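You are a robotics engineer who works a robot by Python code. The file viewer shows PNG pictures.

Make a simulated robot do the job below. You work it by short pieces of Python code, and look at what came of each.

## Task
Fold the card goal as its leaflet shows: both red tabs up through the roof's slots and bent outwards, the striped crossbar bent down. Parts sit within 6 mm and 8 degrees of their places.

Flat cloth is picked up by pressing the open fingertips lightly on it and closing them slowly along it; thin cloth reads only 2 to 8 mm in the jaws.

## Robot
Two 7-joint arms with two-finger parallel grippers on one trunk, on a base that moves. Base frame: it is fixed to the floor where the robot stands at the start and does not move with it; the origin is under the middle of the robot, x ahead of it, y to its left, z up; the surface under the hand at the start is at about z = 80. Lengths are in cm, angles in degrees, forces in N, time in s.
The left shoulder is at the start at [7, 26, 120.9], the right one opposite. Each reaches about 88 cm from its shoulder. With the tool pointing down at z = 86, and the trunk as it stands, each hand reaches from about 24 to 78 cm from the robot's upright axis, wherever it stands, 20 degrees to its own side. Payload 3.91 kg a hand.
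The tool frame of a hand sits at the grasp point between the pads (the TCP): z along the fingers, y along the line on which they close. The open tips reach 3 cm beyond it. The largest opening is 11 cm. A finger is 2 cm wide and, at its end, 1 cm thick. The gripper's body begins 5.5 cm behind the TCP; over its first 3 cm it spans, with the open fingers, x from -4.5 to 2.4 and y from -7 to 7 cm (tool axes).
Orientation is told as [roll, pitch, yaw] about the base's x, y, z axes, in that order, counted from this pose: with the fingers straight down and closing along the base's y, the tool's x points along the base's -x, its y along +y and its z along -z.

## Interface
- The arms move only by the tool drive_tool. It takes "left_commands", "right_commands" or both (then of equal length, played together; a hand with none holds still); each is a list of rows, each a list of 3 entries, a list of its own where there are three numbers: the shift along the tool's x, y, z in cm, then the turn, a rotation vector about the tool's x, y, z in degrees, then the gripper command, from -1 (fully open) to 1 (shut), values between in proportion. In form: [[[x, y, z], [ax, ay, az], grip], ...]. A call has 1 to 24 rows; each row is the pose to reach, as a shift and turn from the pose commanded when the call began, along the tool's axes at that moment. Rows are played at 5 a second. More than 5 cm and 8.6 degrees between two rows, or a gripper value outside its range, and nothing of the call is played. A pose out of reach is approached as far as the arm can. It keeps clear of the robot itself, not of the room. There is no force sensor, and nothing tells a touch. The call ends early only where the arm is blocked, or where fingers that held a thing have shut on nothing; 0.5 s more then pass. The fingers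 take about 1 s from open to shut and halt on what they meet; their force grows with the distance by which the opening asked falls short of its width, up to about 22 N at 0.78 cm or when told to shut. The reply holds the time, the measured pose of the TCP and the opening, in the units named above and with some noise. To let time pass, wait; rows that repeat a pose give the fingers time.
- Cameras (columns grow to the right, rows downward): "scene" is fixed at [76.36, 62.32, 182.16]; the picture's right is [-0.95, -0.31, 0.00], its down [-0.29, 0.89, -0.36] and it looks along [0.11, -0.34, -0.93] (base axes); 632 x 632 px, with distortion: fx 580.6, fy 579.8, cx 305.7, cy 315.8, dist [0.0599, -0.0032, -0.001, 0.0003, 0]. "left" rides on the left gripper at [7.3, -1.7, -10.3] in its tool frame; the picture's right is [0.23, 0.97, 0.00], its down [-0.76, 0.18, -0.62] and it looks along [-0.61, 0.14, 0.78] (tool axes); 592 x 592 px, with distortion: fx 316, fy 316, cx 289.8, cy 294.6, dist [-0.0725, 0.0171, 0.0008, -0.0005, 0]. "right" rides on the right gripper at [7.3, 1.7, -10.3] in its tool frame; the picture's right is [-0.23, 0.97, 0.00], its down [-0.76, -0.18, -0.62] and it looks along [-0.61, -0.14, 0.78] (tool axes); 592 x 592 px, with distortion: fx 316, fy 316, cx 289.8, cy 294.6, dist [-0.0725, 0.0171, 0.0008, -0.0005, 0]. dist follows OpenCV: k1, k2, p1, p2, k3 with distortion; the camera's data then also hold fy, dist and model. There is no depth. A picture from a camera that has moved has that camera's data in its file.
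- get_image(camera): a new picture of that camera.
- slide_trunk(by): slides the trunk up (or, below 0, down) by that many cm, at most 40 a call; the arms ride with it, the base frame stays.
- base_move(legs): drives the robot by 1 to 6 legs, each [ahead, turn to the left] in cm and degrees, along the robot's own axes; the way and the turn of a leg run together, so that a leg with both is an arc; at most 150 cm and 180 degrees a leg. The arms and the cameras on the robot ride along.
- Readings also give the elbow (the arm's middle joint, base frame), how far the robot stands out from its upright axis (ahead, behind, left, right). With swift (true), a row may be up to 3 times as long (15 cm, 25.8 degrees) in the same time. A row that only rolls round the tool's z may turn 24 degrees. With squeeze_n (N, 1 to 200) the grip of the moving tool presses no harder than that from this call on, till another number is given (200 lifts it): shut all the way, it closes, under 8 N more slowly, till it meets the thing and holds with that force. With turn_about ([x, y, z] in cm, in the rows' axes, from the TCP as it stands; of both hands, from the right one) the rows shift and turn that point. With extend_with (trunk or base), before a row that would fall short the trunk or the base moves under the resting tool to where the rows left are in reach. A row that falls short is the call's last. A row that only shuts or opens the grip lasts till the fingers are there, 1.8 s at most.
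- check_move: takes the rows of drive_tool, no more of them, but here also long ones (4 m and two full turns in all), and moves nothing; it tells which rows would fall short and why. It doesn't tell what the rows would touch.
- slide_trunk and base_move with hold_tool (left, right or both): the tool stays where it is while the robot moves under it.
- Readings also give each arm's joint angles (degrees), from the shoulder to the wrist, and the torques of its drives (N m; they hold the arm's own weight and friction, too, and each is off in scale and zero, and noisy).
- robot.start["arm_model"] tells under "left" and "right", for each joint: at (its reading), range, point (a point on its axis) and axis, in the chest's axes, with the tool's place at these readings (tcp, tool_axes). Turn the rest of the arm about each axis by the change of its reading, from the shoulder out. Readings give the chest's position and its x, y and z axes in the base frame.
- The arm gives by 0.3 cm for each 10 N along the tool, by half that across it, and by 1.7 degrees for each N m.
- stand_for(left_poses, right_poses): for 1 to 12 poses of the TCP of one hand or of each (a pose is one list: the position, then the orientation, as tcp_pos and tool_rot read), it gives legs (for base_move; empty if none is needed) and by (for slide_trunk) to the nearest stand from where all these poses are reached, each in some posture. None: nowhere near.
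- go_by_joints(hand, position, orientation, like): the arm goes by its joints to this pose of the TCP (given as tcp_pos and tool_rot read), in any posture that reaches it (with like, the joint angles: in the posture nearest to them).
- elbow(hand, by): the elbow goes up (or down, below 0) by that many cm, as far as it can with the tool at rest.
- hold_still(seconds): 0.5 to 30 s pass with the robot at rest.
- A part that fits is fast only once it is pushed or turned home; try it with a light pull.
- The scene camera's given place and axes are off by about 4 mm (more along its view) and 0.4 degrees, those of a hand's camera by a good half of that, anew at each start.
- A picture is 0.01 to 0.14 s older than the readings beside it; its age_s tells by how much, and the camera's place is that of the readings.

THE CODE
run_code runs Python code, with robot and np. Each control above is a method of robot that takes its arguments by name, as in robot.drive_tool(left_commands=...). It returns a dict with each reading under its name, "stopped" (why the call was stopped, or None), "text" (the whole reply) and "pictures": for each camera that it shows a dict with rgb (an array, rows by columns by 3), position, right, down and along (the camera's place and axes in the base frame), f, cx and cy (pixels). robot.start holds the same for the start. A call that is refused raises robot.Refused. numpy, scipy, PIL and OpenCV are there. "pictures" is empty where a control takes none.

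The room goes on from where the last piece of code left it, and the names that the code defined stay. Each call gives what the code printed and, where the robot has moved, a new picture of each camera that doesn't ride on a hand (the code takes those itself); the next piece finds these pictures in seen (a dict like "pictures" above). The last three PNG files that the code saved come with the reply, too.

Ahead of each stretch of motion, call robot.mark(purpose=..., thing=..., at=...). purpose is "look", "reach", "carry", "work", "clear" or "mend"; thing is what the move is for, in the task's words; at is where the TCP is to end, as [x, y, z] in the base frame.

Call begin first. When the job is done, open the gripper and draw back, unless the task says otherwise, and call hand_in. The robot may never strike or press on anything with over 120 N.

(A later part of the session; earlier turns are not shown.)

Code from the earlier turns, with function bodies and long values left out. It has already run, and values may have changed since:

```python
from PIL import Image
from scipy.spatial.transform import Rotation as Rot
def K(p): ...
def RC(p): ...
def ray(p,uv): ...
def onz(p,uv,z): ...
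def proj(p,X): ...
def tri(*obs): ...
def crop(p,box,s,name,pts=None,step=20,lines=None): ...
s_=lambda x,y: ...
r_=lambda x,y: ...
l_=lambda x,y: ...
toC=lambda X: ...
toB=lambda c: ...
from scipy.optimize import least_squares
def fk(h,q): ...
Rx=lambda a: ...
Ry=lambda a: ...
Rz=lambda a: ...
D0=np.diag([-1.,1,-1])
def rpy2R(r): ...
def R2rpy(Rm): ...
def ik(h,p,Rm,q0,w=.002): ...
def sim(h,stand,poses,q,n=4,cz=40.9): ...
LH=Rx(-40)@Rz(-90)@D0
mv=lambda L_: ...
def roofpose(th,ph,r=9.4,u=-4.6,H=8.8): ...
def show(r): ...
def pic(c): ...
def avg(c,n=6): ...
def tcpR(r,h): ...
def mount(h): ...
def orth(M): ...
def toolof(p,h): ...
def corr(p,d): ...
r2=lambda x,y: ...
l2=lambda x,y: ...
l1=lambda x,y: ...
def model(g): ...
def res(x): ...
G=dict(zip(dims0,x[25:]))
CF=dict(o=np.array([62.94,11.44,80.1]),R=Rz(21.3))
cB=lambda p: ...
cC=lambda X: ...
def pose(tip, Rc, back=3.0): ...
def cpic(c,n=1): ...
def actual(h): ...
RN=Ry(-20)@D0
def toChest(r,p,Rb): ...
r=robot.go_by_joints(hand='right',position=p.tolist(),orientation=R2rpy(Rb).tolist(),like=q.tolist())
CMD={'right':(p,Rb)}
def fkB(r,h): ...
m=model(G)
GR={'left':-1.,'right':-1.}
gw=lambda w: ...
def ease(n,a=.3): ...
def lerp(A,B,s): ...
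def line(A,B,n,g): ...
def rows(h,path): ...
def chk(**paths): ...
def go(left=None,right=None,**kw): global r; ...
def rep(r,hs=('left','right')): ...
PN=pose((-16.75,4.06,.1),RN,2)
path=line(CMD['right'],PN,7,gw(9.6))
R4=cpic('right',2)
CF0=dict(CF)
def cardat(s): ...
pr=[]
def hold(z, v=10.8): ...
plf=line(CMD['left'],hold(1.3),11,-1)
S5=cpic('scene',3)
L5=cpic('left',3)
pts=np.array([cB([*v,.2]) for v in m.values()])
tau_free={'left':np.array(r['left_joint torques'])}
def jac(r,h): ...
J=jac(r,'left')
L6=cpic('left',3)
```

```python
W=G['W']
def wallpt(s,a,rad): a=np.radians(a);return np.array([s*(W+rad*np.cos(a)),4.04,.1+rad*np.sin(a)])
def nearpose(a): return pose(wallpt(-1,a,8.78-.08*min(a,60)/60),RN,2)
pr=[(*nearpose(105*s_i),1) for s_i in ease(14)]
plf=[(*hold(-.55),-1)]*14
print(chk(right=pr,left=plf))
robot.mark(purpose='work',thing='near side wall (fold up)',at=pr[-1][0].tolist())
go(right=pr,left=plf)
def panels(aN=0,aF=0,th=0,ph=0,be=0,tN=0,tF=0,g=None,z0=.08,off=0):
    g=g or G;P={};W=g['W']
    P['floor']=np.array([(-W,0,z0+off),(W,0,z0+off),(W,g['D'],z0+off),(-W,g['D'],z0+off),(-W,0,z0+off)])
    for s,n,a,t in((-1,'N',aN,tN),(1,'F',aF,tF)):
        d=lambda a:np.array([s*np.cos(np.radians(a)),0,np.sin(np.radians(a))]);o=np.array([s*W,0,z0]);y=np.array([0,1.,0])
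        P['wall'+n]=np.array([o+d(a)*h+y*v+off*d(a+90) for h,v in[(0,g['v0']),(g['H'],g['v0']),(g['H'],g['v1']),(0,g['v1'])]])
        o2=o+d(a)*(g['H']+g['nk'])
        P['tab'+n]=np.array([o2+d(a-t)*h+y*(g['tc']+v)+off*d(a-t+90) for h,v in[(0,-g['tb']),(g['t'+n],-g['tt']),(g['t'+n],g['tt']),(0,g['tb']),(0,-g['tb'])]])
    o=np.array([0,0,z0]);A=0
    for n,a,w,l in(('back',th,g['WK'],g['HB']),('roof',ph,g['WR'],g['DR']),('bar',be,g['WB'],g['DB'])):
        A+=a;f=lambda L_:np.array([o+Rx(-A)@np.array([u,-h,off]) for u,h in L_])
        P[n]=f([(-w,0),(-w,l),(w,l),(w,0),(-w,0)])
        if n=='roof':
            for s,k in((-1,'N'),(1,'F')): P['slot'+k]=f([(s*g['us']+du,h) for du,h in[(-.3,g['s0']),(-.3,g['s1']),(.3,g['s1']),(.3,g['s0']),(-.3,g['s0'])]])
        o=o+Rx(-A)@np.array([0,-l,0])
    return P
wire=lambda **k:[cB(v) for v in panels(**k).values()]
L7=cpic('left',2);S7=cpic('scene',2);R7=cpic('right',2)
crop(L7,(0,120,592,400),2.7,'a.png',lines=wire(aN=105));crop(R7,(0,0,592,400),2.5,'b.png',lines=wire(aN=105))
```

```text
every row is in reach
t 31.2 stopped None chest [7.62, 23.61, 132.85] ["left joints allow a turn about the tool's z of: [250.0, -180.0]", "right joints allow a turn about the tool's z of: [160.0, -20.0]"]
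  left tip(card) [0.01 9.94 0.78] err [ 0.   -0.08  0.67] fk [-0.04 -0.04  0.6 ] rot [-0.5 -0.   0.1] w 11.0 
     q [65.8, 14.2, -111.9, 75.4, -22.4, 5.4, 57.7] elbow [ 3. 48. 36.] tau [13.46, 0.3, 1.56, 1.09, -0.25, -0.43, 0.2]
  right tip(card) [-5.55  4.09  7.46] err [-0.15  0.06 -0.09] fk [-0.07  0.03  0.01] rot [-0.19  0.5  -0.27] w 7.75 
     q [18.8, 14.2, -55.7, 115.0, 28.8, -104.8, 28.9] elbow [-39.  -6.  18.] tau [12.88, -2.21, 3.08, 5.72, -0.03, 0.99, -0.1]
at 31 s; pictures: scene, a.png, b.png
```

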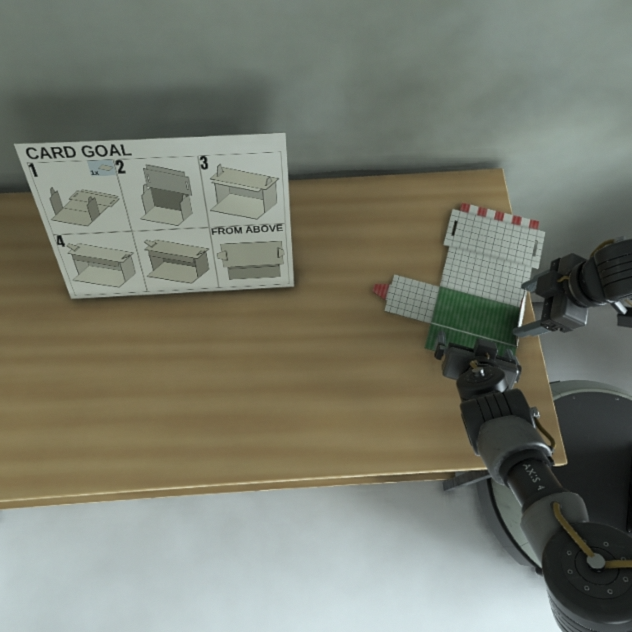

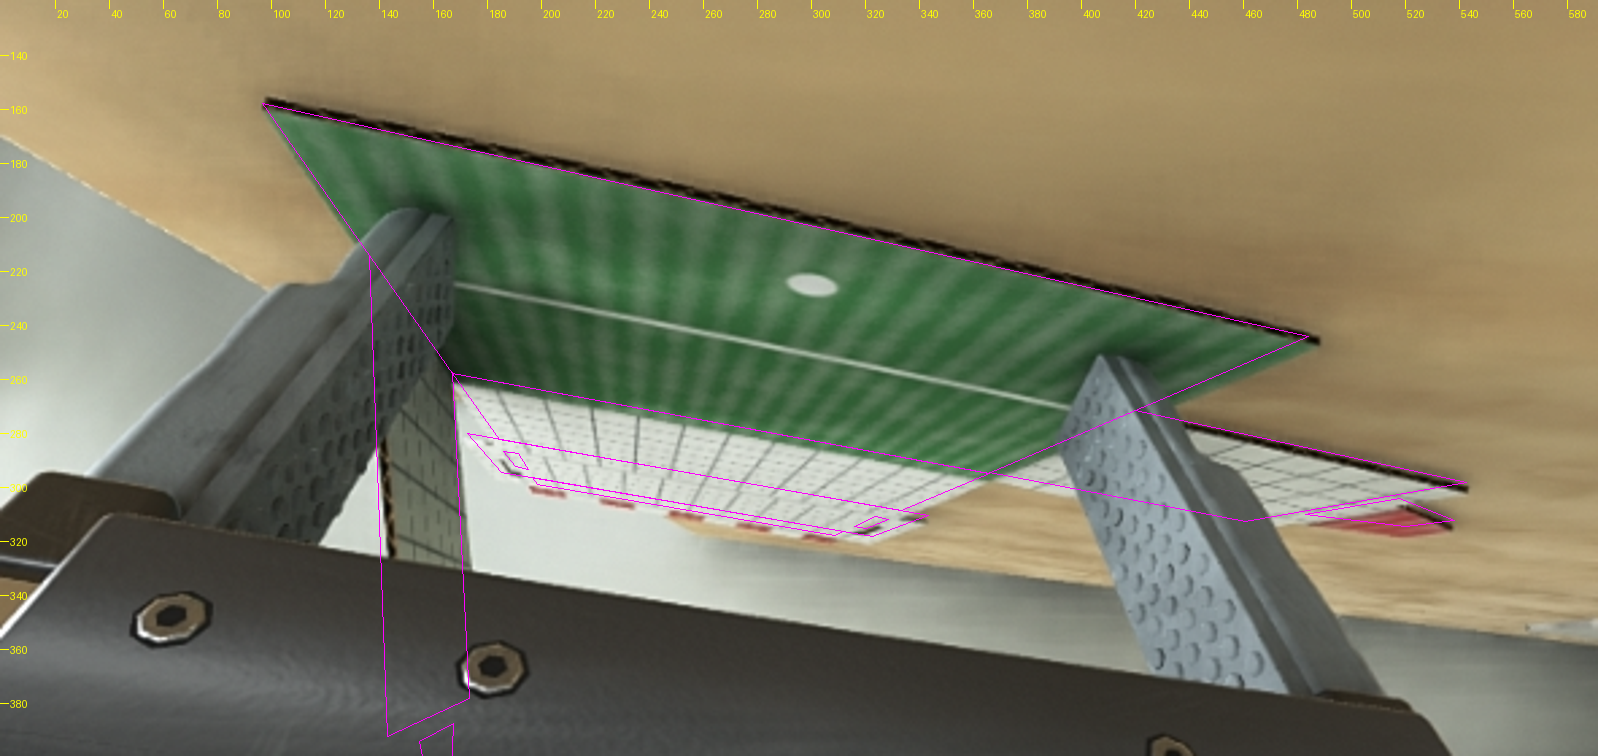

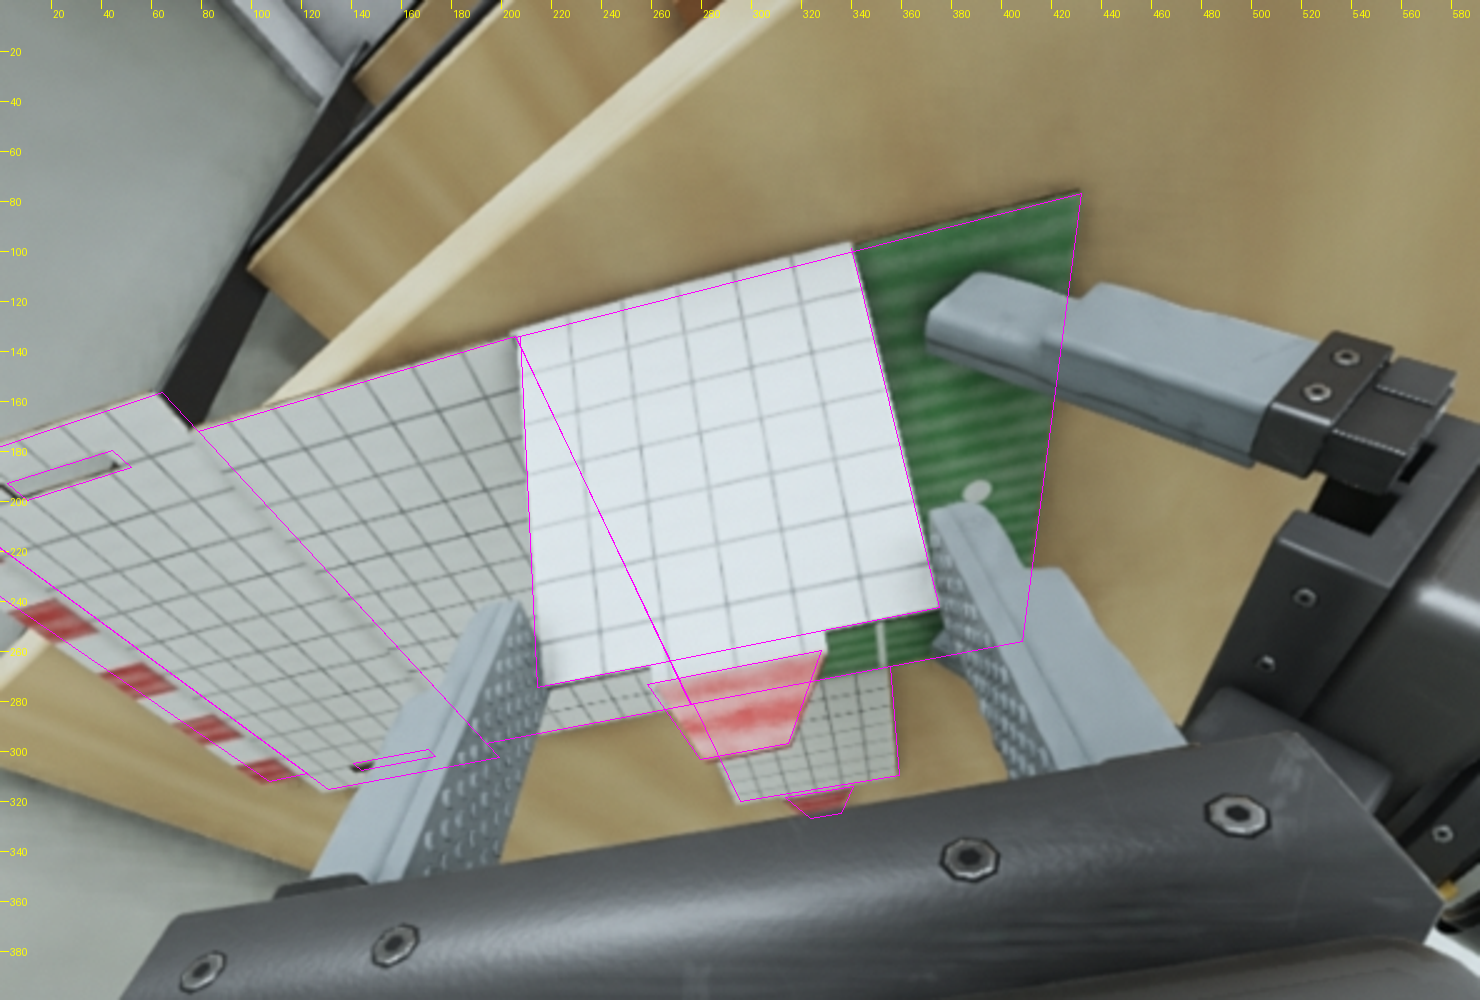

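```python
print(jac(r,'right').T)
pr=[(*nearpose(105-15*s_i),1) for s_i in ease(4)]
pr+=[(*pr[-1][:2],gw(9.6))]
robot.mark(purpose='work',thing='near side wall (ease to upright and let go)',at=pr[-1][0].tolist())
go(right=pr)
L8=cpic('left',2);S8=cpic('scene',2);R8=cpic('right',2)
crop(L8,(0,120,592,400),2.7,'a.png',lines=wire(aN=90));crop(R8,(0,0,592,400),2.5,'b.png',lines=wire(aN=90))
```

```text
[[ 0.45  0.05  0.26 -0.04  0.01  0.18  0.  ]
 [ 0.   -0.55 -0.2   0.17 -0.02  0.11  0.  ]
 [ 0.38 -0.15  0.14  0.3   0.    0.06  0.  ]]
t 33.3 stopped None chest [7.63, 23.64, 132.85] ["right joints allow a turn about the tool's z of: [150.0, -20.0]"]
  right tip(card) [-7.74  3.9   7.87] err [-0.12 -0.14  0.01] fk [-0.03  0.01  0.07] rot [ 0.  -0.  -0.1] w 9.58 
     q [18.6, 16.7, -59.3, 119.2, 27.5, -105.6, 34.0] elbow [-40.  -8.  18.] tau [9.93, -0.61, 3.26, 4.79, 0.09, 0.28, -0.07]
at 33 s; pictures: scene, a.png, b.png
```

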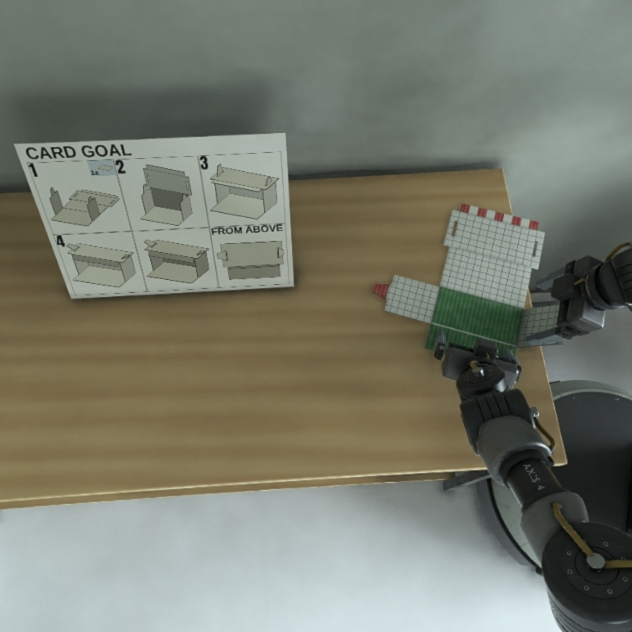

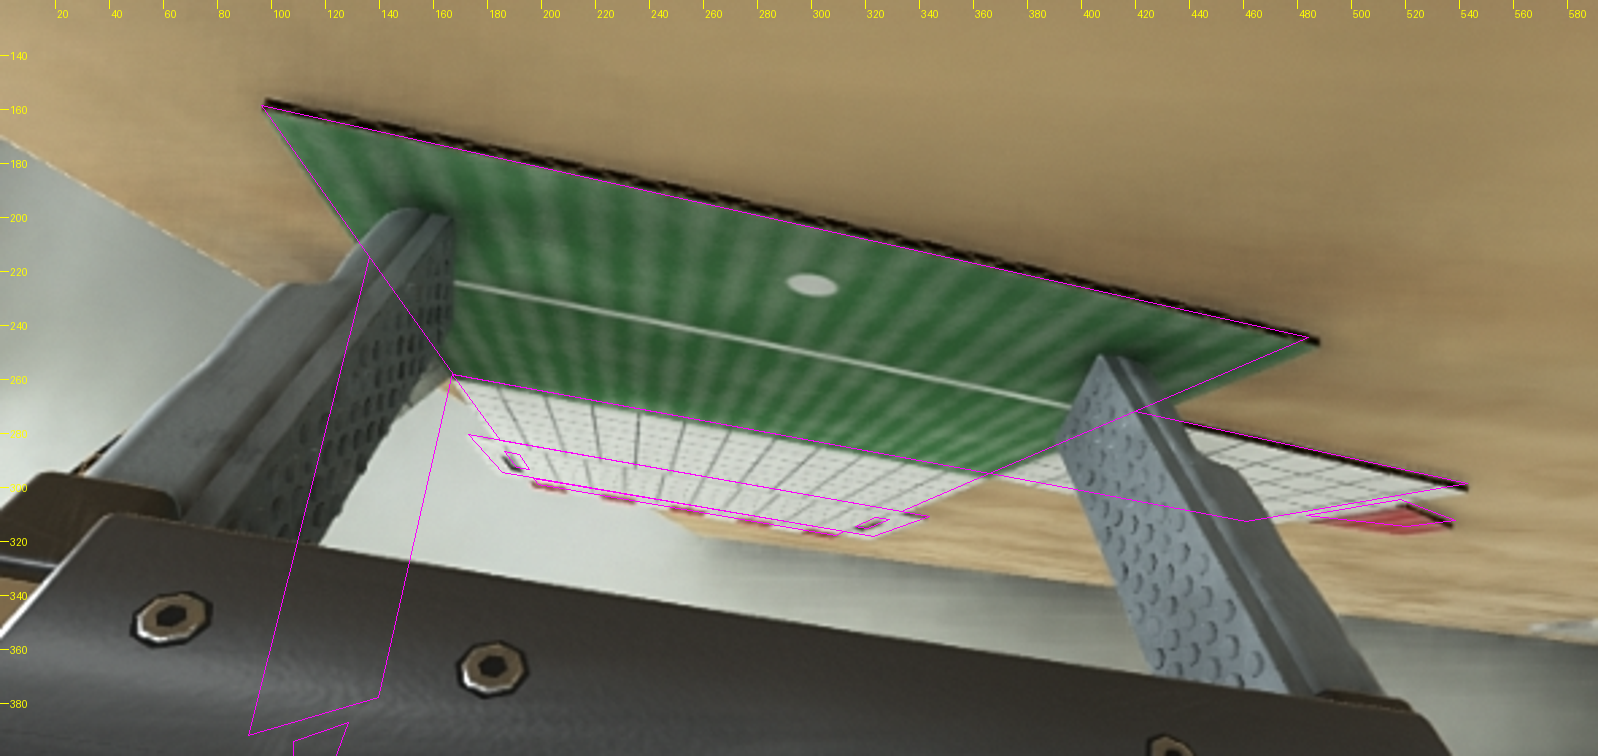

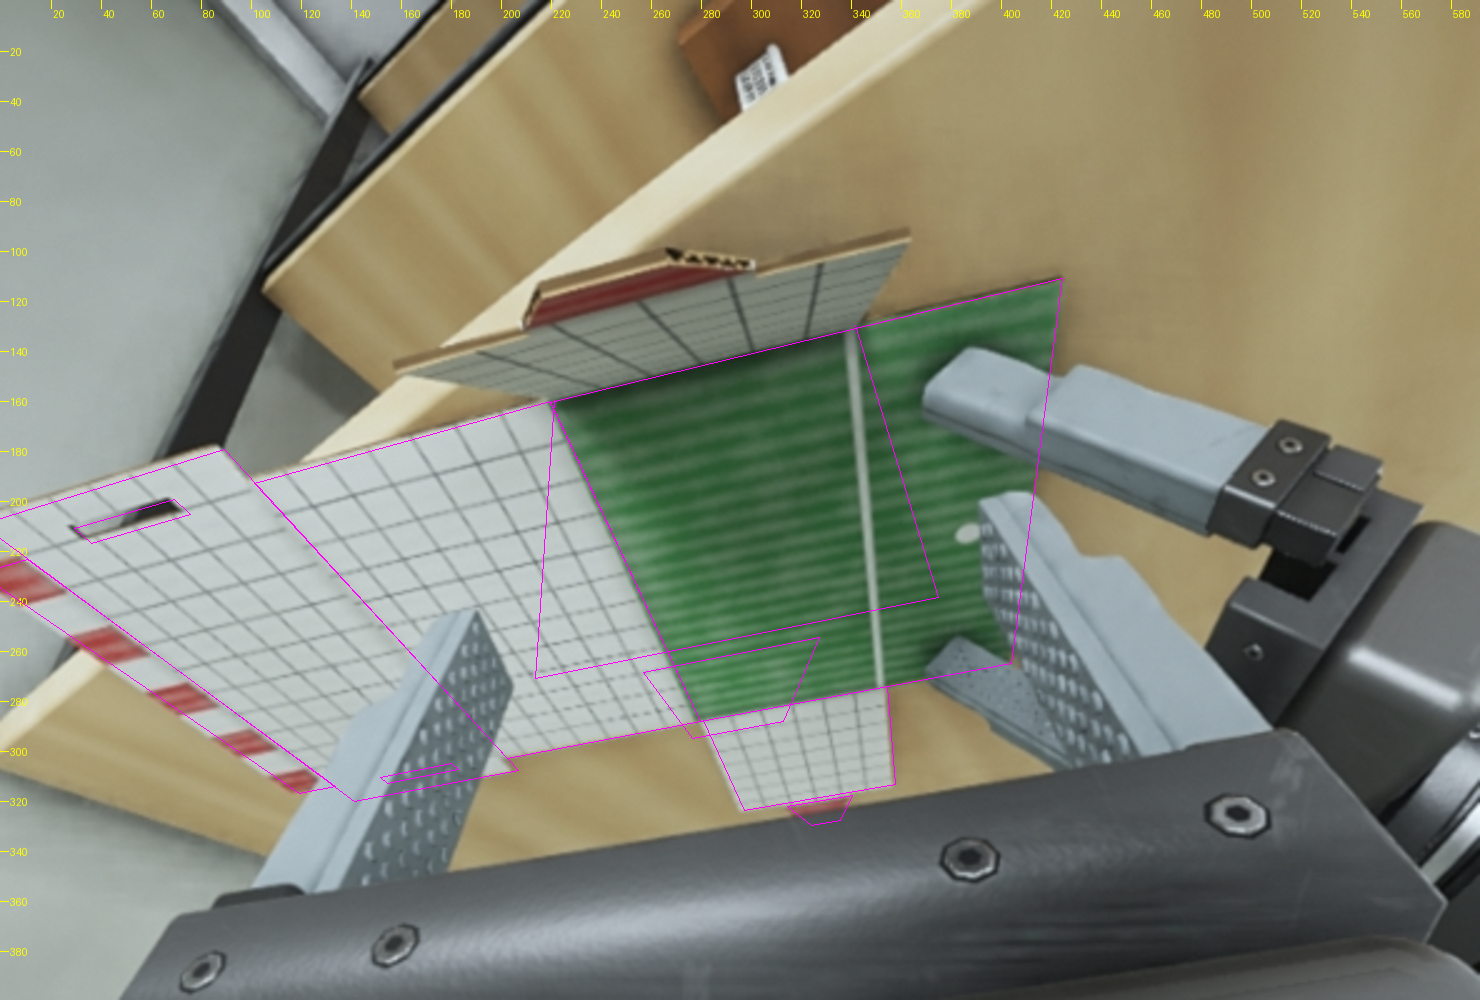

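```python
def fitwall(p,n,obs,a0):
    # obs: dict index->uv ; wall corners 1 (back top), 2 (front top); tab corners 't1','t2'
    def f(a):
        P=panels(**{'a'+n:a[0]});return np.concatenate([proj(p,cB(P['tab'+n][int(k[1])] if isinstance(k,str) else P['wall'+n][k]))[0]-uv for k,uv in obs.items()])
    s=least_squares(f,[a0]);return s.x[0],s.fun
c_=lambda x,y:(x/2.5-.5,y/2.5-.5)
print(fitwall(R8,'N',{1:c_(394,367),2:c_(910,234),'t1':c_(538,291),'t2':c_(668,252)},45))
print(fitwall(R7,'N',{1:c_(539,686),2:c_(940,606),'t1':c_(700,759),'t2':c_(790,743)},105))
R9=cpic('right',2);print(np.abs(R9['rgb'].astype(float)-R8['rgb'])[80:160,150:370].mean())
crop(R9,(140,70,380,180),6,'b.png')
```

```text
(np.float64(51.16038937182395), array([-0.71,  1.01, -1.61, -0.95,  1.05, -0.64,  0.24,  0.66]))
(np.float64(104.84052432444993), array([-0.62,  0.36, -0.17,  0.47,  0.24, -0.15, -0.64, -0.02]))
5.373674242424243
at 33 s; pictures: b.png
```

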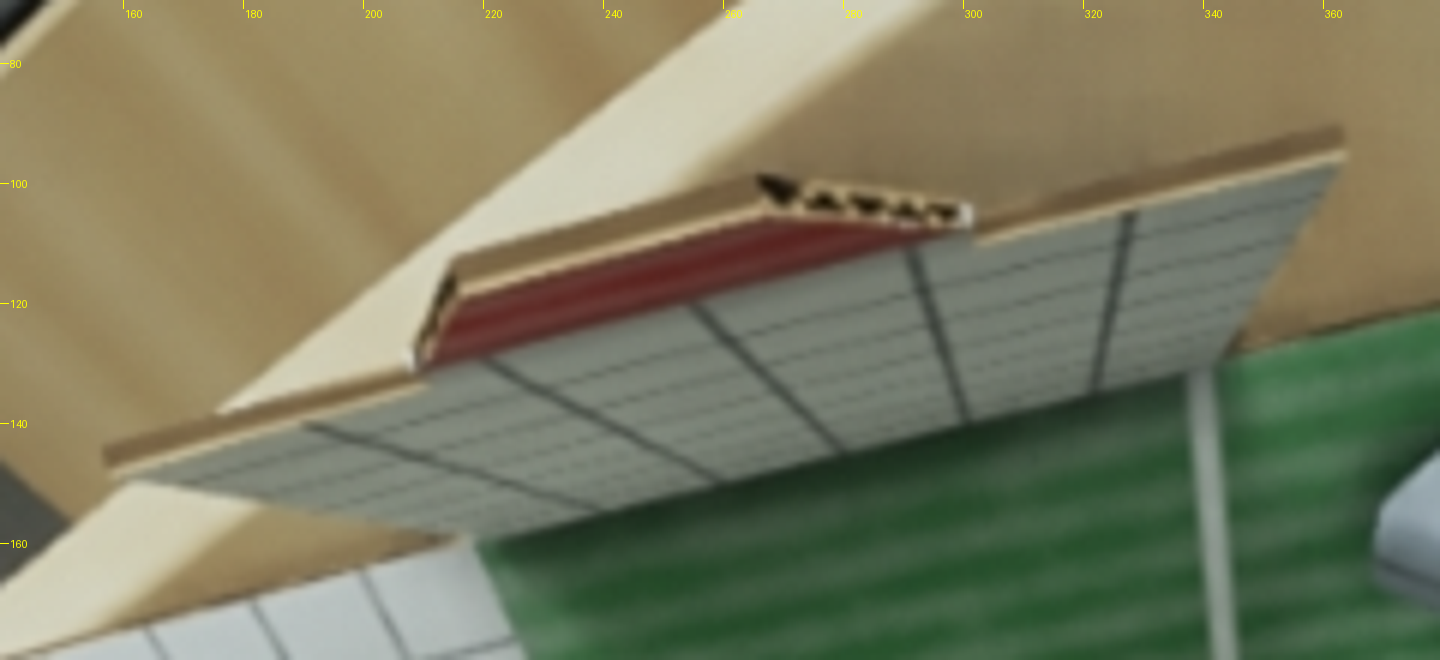

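```python
def nearpose(a,dr=0,dz=0): return pose(wallpt(-1,a,8.7-dr)-[0,0,dz],RN,2)
pr=[(*nearpose(90-38.8*s_i),gw(9.6)) for s_i in ease(5)];pr+=[(*pr[-1][:2],1)]
robot.mark(purpose='mend',thing='near side wall (sprang back, crease it deeper)',at=pr[-1][0].tolist())
go(right=pr,squeeze_n=6)
assert 7.4<r['right_width']<8
pr=[(*nearpose(51.2+92.8*s_i,0,.15*min(1,2*s_i)),1) for s_i in ease(13)]
print(chk(right=pr))
robot.mark(purpose='work',thing='near side wall (crease)',at=pr[-1][0].tolist())
go(right=pr)
L7=cpic('left',1);R7=cpic('right',1)
crop(L7,(0,120,592,400),2.7,'a.png',lines=wire(aN=144));crop(R7,(0,0,592,400),2.5,'b.png',lines=wire(aN=144))
```

```text
t 36.4 stopped None chest [7.62, 23.62, 132.85] ["right joints allow a turn about the tool's z of: [130.0, -40.0]"]
  right tip(card) [-13.06   4.04   6.01] err [0.03 0.   0.07] fk [ 0.03 -0.02  0.08] rot [-0.09  0.1  -0.03] w 7.78 
     q [17.5, 21.6, -68.5, 123.9, 22.7, -104.0, 48.1] elbow [-42. -10.  18.] tau [8.21, -0.28, 2.98, 5.16, 0.04, 0.44, -0.07]
every row is in reach
t 39.5 stopped None chest [7.61, 23.61, 132.85] ["right joints allow a turn about the tool's z of: [180.0, -250.0]"]
  right tip(card) [-0.47  4.01  4.06] err [ 0.13 -0.03 -0.06] fk [-0.01 -0.08  0.03] rot [-0.   0.2 -0. ] w 7.76 
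     q [16.4, 7.5, -45.5, 102.6, 29.8, -95.6, 16.5] elbow [-38.  -2.  17.] tau [13.26, -2.54, 2.42, 5.67, -0.26, 0.89, -0.08]
at 40 s; pictures: scene, a.png, b.png
```

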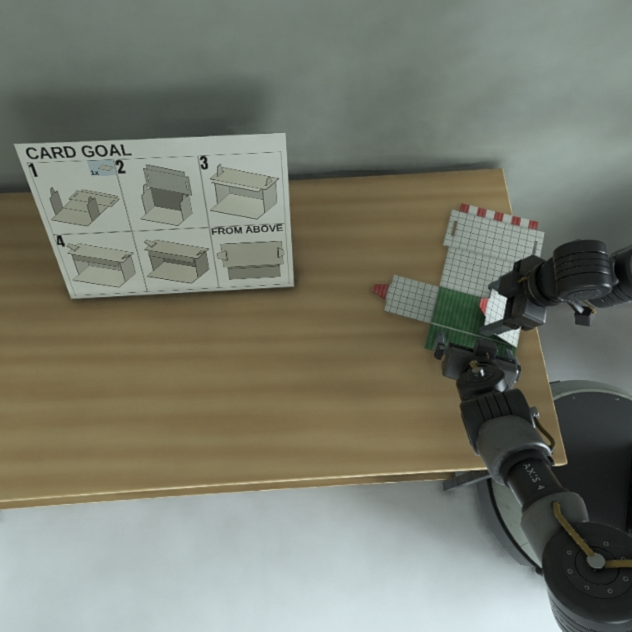

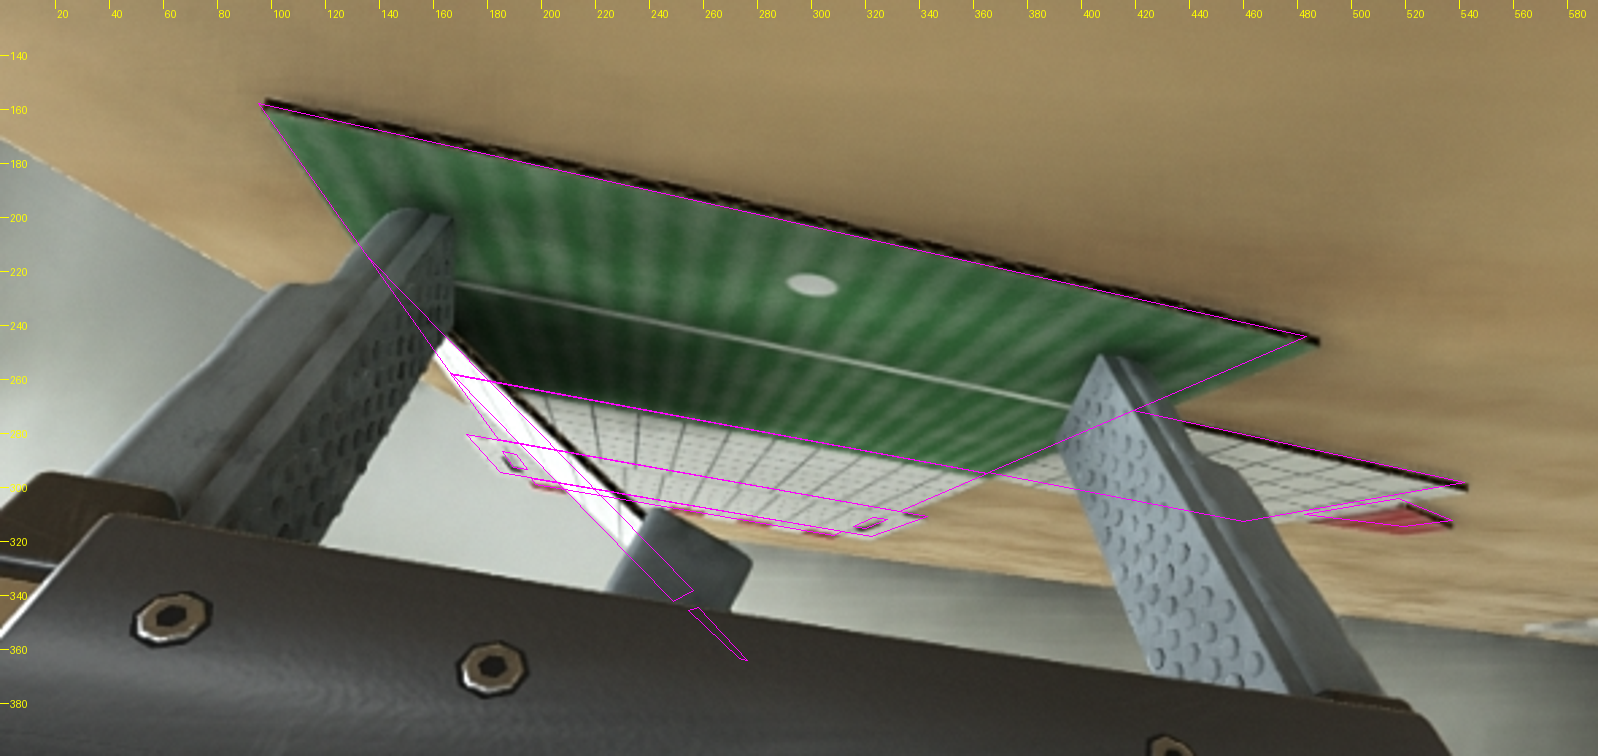

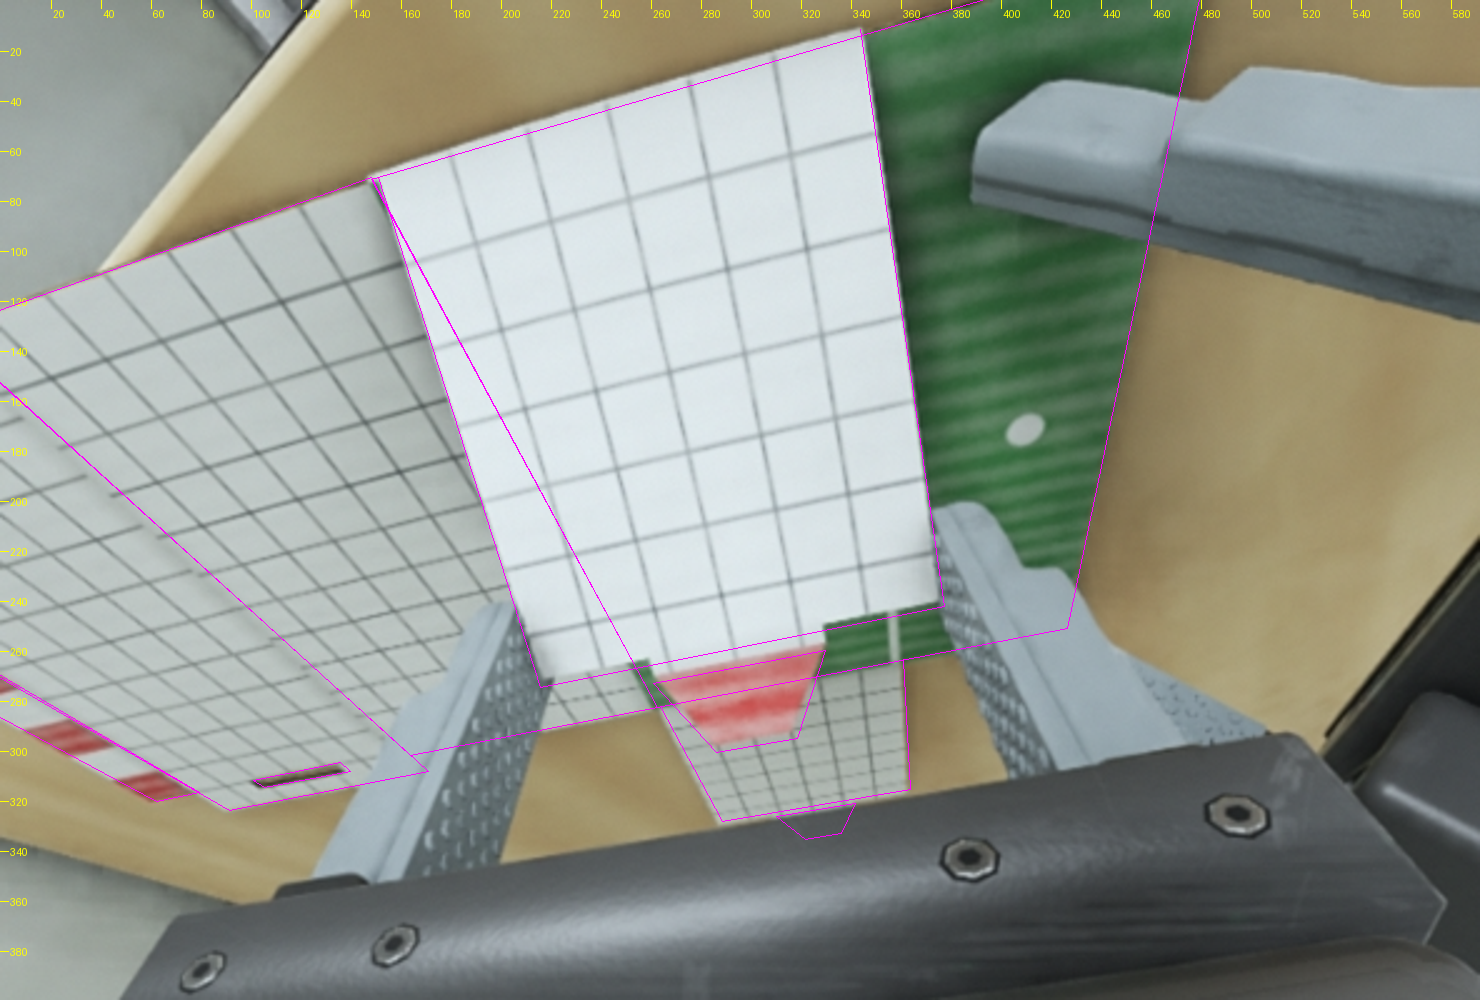

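```python
pr=[(*nearpose(144-54*s_i,0,.15),1) for s_i in ease(8)]
pr+=[(*pr[-1][:2],gw(9.6))]
robot.mark(purpose='work',thing='near side wall (ease to upright and let go)',at=pr[-1][0].tolist())
go(right=pr)
L8=cpic('left',2);R8=cpic('right',2)
crop(L8,(0,120,592,400),2.7,'a.png',lines=wire(aN=90));crop(R8,(0,0,592,400),2.5,'b.png',lines=wire(aN=90))
```

```text
t 41.8 stopped None chest [7.63, 23.64, 132.85] ["right joints allow a turn about the tool's z of: [150.0, -20.0]"]
  right tip(card) [-7.63  3.95  7.75] err [-0.01 -0.08  0.04] fk [-0.05 -0.    0.09] rot [-0.28 -0.    0.2 ] w 9.6 
     q [18.8, 16.7, -59.6, 118.9, 27.5, -105.8, 34.1] elbow [-40.  -8.  18.] tau [9.88, -0.64, 2.99, 4.69, 0.05, 0.13, -0.1]
at 42 s; pictures: scene, a.png, b.png
```

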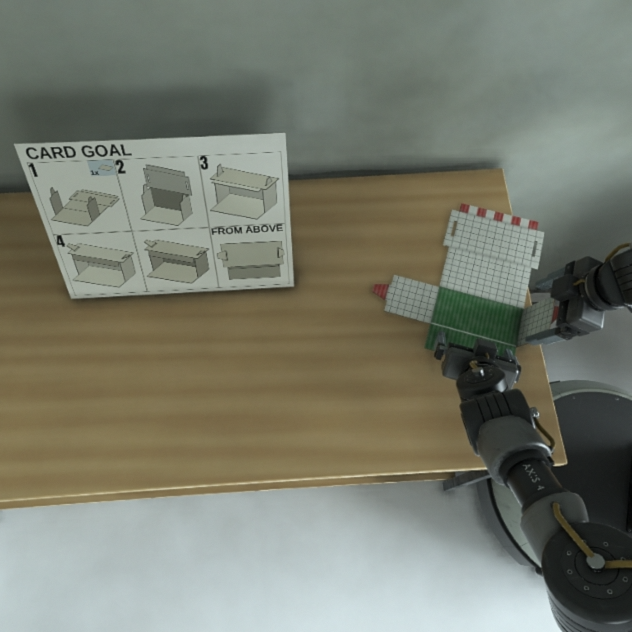

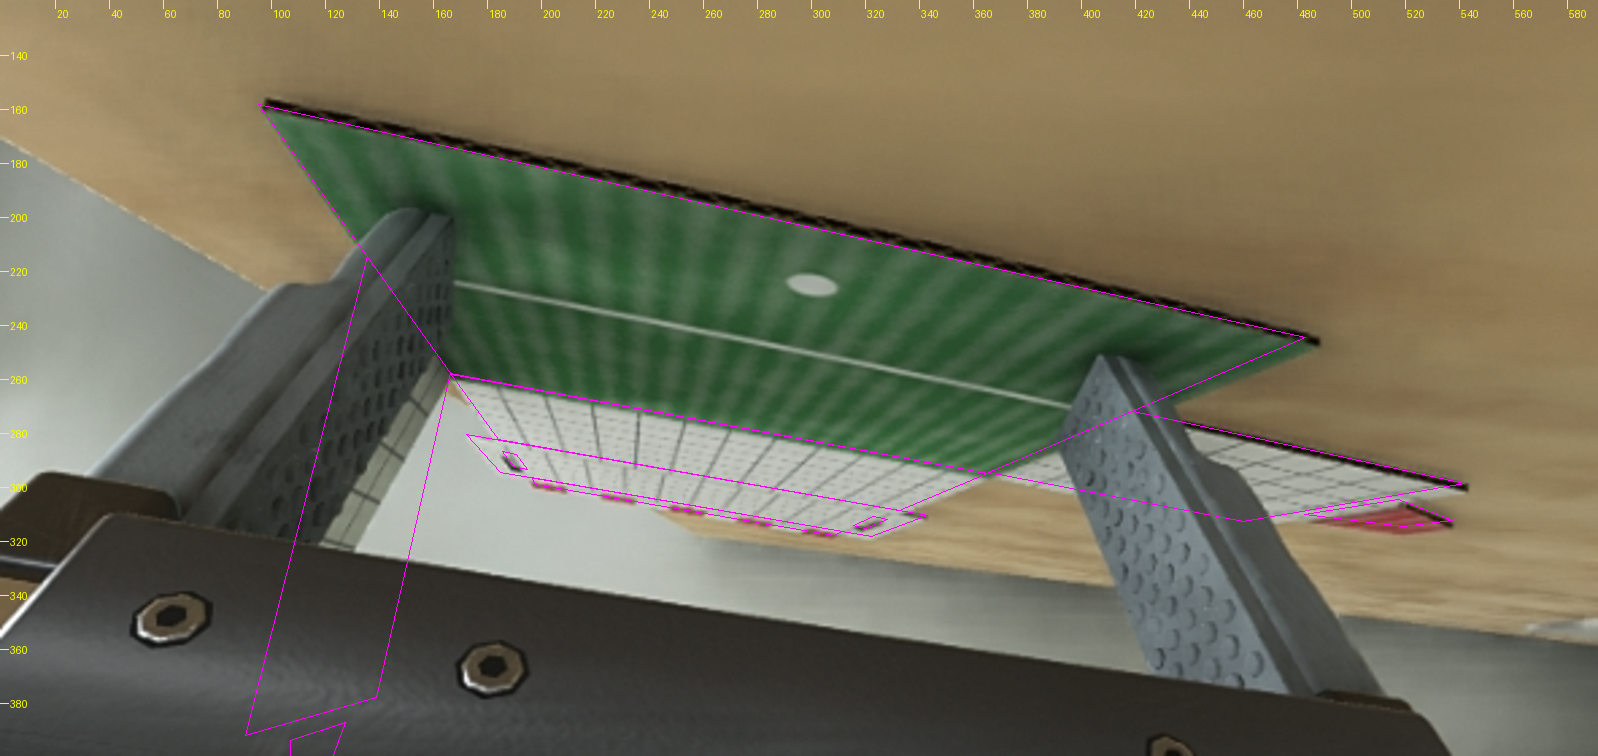

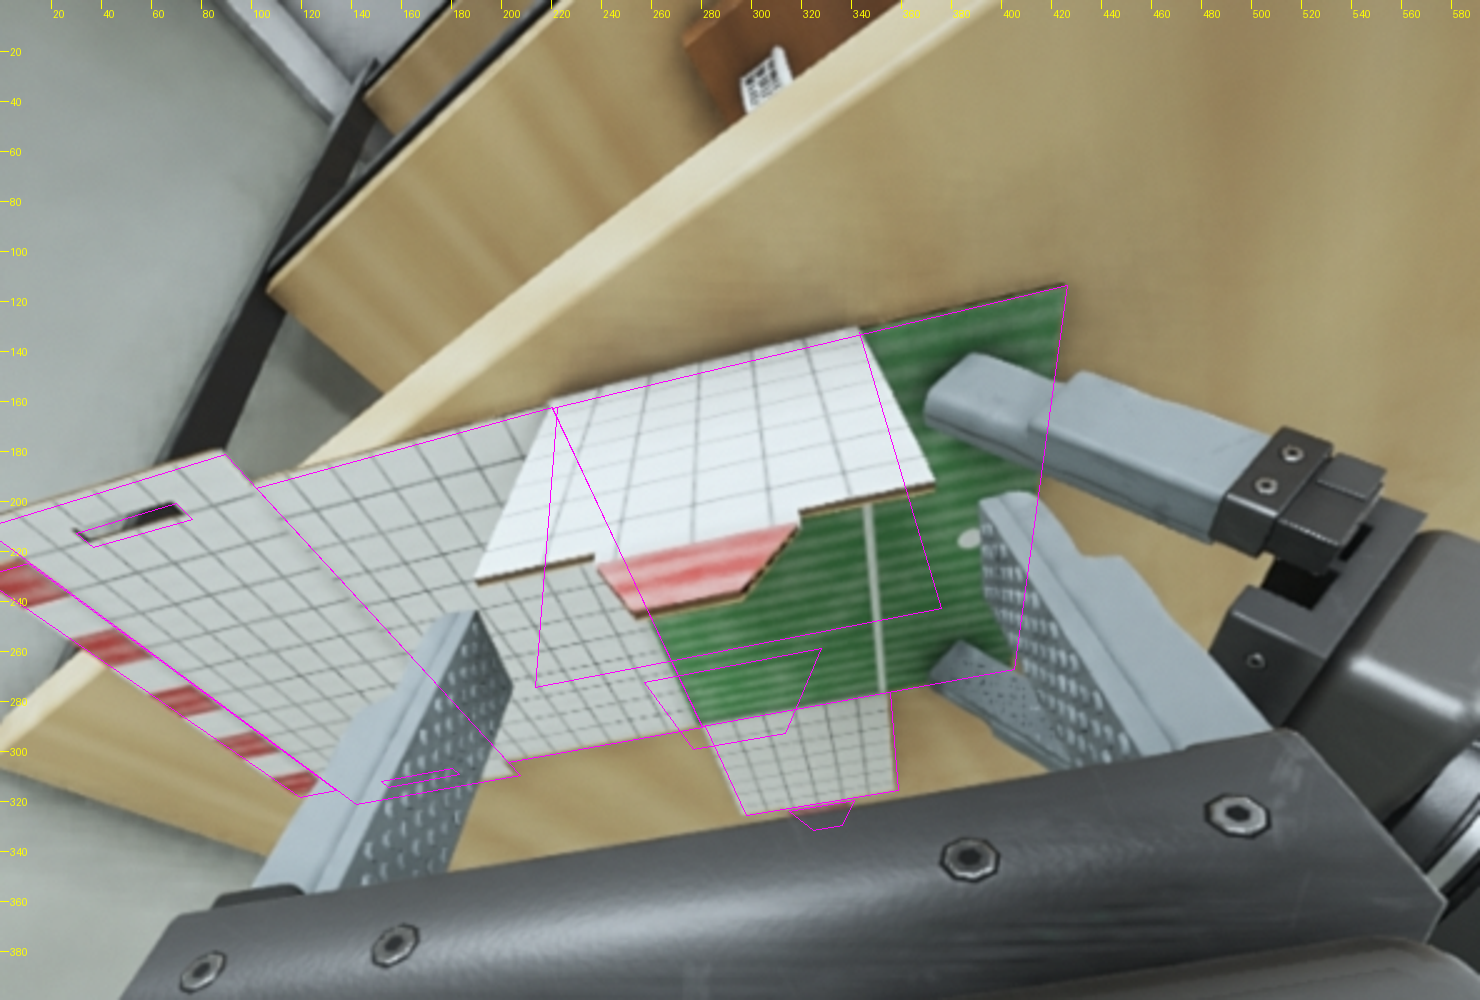

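```python
print(fitwall(R8,'N',{1:c_(476,582),2:c_(935,486),'t1':c_(636,614),'t2':c_(744,594)},75))
def onv(p,uv,v):
    o=cC(p['position']);d=ray(p,uv)@CF['R'];return o+d*(v-o[1])/d[1]
cl=lambda x,y:(x/2.7-.5,120+y/2.7-.5)
a,b=onv(L7,cl(450,335),7.93),onv(L7,cl(645,517),7.93);print(a,b,180-np.degrees(np.arctan2(*(b-a)[[2,0]])))
a,b=onv(L8,cl(451,381),.12),onv(L8,cl(353,552),.12);print(a,b,180-np.degrees(np.arctan2(*(b-a)[[2,0]])))
```

```text
(np.float64(73.19582979078876), array([-0.6 ,  1.56,  0.97, -0.56,  0.28,  0.16,  1.05, -0.96]))
[-6.11  7.93  1.31] [-1.88  7.93  4.1 ] 146.611840829891
[-7.9   0.12  0.31] [-9.38  0.12  5.39] 73.73351525056506
at 42 s; pictures: none, as the robot has not moved
```

```python
def pushN(a,tilt,gap=0,rad=8.0):
    Rt=Ry(-tilt)@D0;A=np.radians(a);d=np.array([-np.cos(A),0,np.sin(A)]);n=np.array([-np.sin(A),0,-np.cos(A)])
    c=np.array([-W,4.03,.08])+rad*d+(.1+gap+max(0,-2*Rt[:,0]@n))*n
    return pose(c+Rt[:,0],Rt)
P1=pushN(73.3,20,.8)
pr=line(CMD['right'],P1,4,gw(9.6))+[(*P1,gw(4.4))]
pr+=[(*pushN(68+108*s_i,20-10*max(0,2*s_i-1)),gw(4.4)) for s_i in ease(15)]
print(chk(right=pr))
robot.mark(purpose='work',thing='near side wall (press the crease flat)',at=pr[-1][0].tolist())
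go(right=pr)
L7=cpic('left',2);R7=cpic('right',1)
crop(L7,(140,190,420,350),5.5,'a.png',lines=wire(aN=176));crop(R7,(0,0,592,400),2.5,'b.png',lines=wire(aN=176))
```

```text
every row is in reach
t 49.8 stopped None chest [7.6, 23.6, 132.76] ["right joints allow a turn about the tool's z of: [200.0, -210.0]"]
  right tip(card) [-0.99  4.06  1.06] err [-0.01  0.04  0.28] fk [0.01 0.01 0.17] rot [-0.1  -0.2   0.18] w 4.54 
     q [15.7, 0.9, -36.8, 93.4, 29.0, -98.5, 7.9] elbow [-37.   1.  17.] tau [10.89, -2.2, 1.5, 3.93, -0.26, 0.23, -0.07]
at 50 s; pictures: scene, a.png, b.png
```

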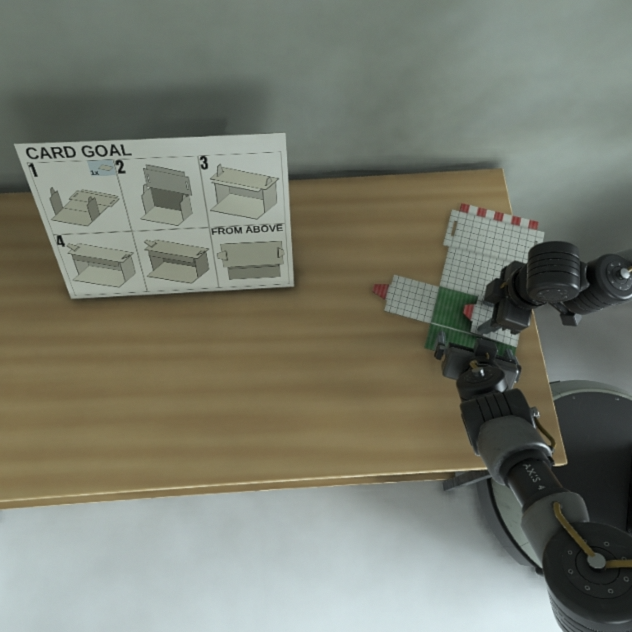

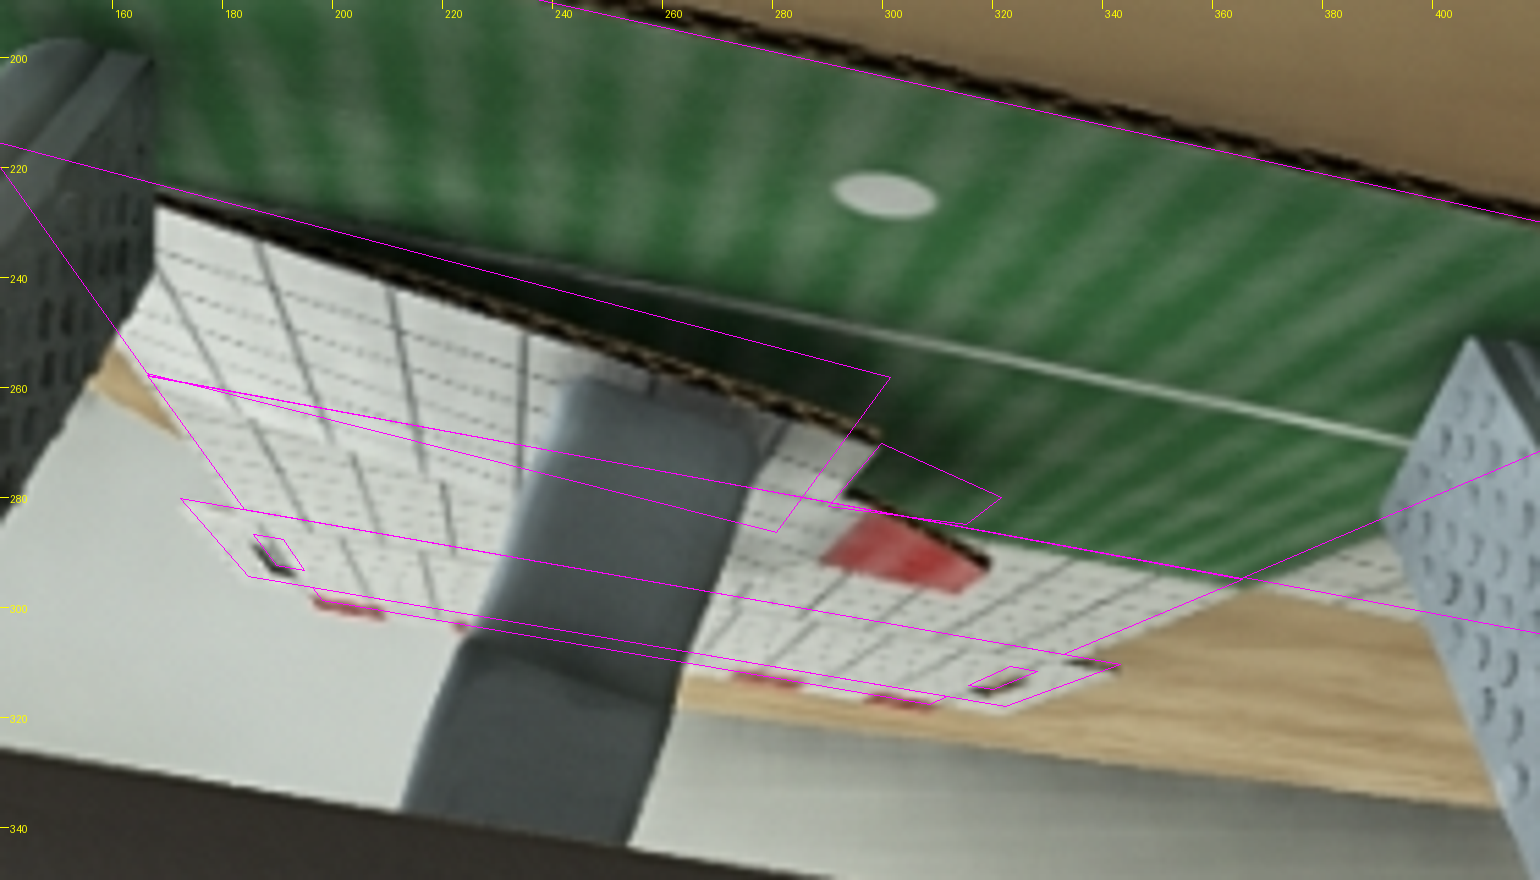

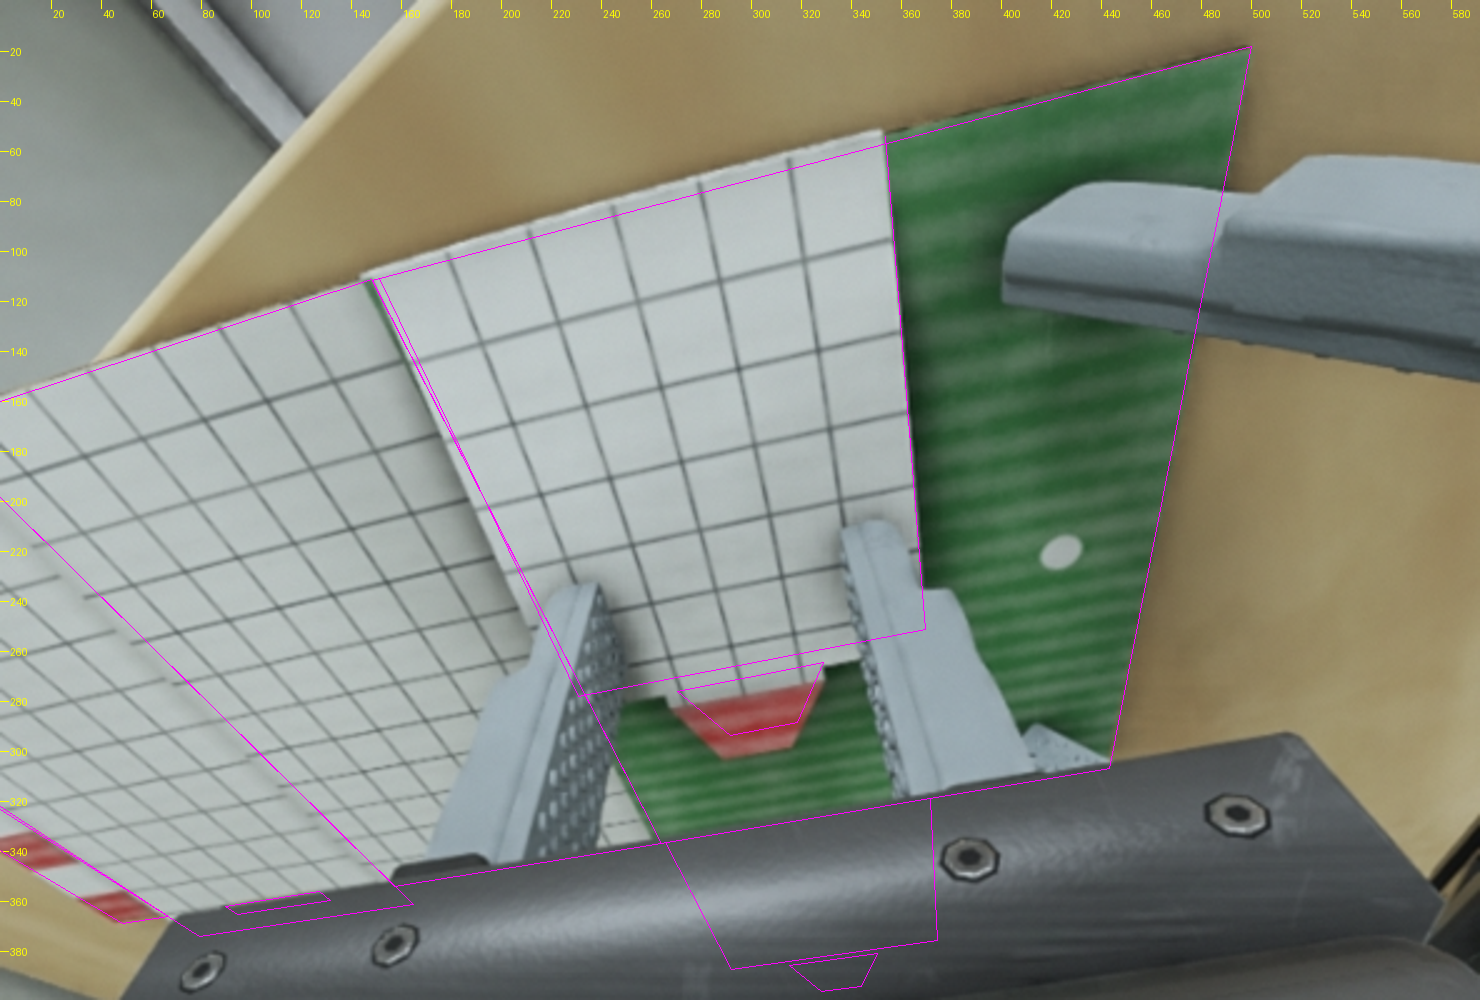

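```python
cl=lambda x,y:(140+x/5.5-.5,190+y/5.5-.5)
ang2=lambda a,b:np.degrees(np.arctan2(*(b-a)[[2,0]]))
a,b=onv(L7,cl(160,201),7.93),onv(L7,cl(880,436),7.93);print(a,b,180-ang2(a,b))
a,b=onv(L7,cl(500,266),7.75),onv(L7,cl(1400,443),7.75);print(a,b,ang2(a,b))
P1=(CMD['right'][0]-[0,0,.5],CMD['right'][1])
go(right=line(CMD['right'],P1,2,gw(4.4)))
L7b=cpic('left',2)
crop(L7b,(140,190,420,350),5.5,'a.png')
```

```text
[-6.21  7.93  0.36] [0.91 7.93 1.31] 172.42091192471403
[-3.    7.75  0.29] [6.45 7.75 0.24] -0.29928888694195255
t 50.4 stopped None chest [7.48, 23.67, 132.96] ["right joints allow a turn about the tool's z of: [200.0, -220.0]"]
  right tip(card) [-0.99  4.07  1.03] err [-0.01  0.04  0.75] fk [-0.01  0.11  0.85] rot [ 0.  -0.2  0.2] w 4.54 
     q [15.7, 0.8, -36.7, 93.2, 28.9, -98.3, 7.8] elbow [-37.   1.  17.] tau [6.65, -1.38, 0.88, 0.76, -0.28, 0.37, -0.03]
at 50 s; pictures: scene, a.png
```

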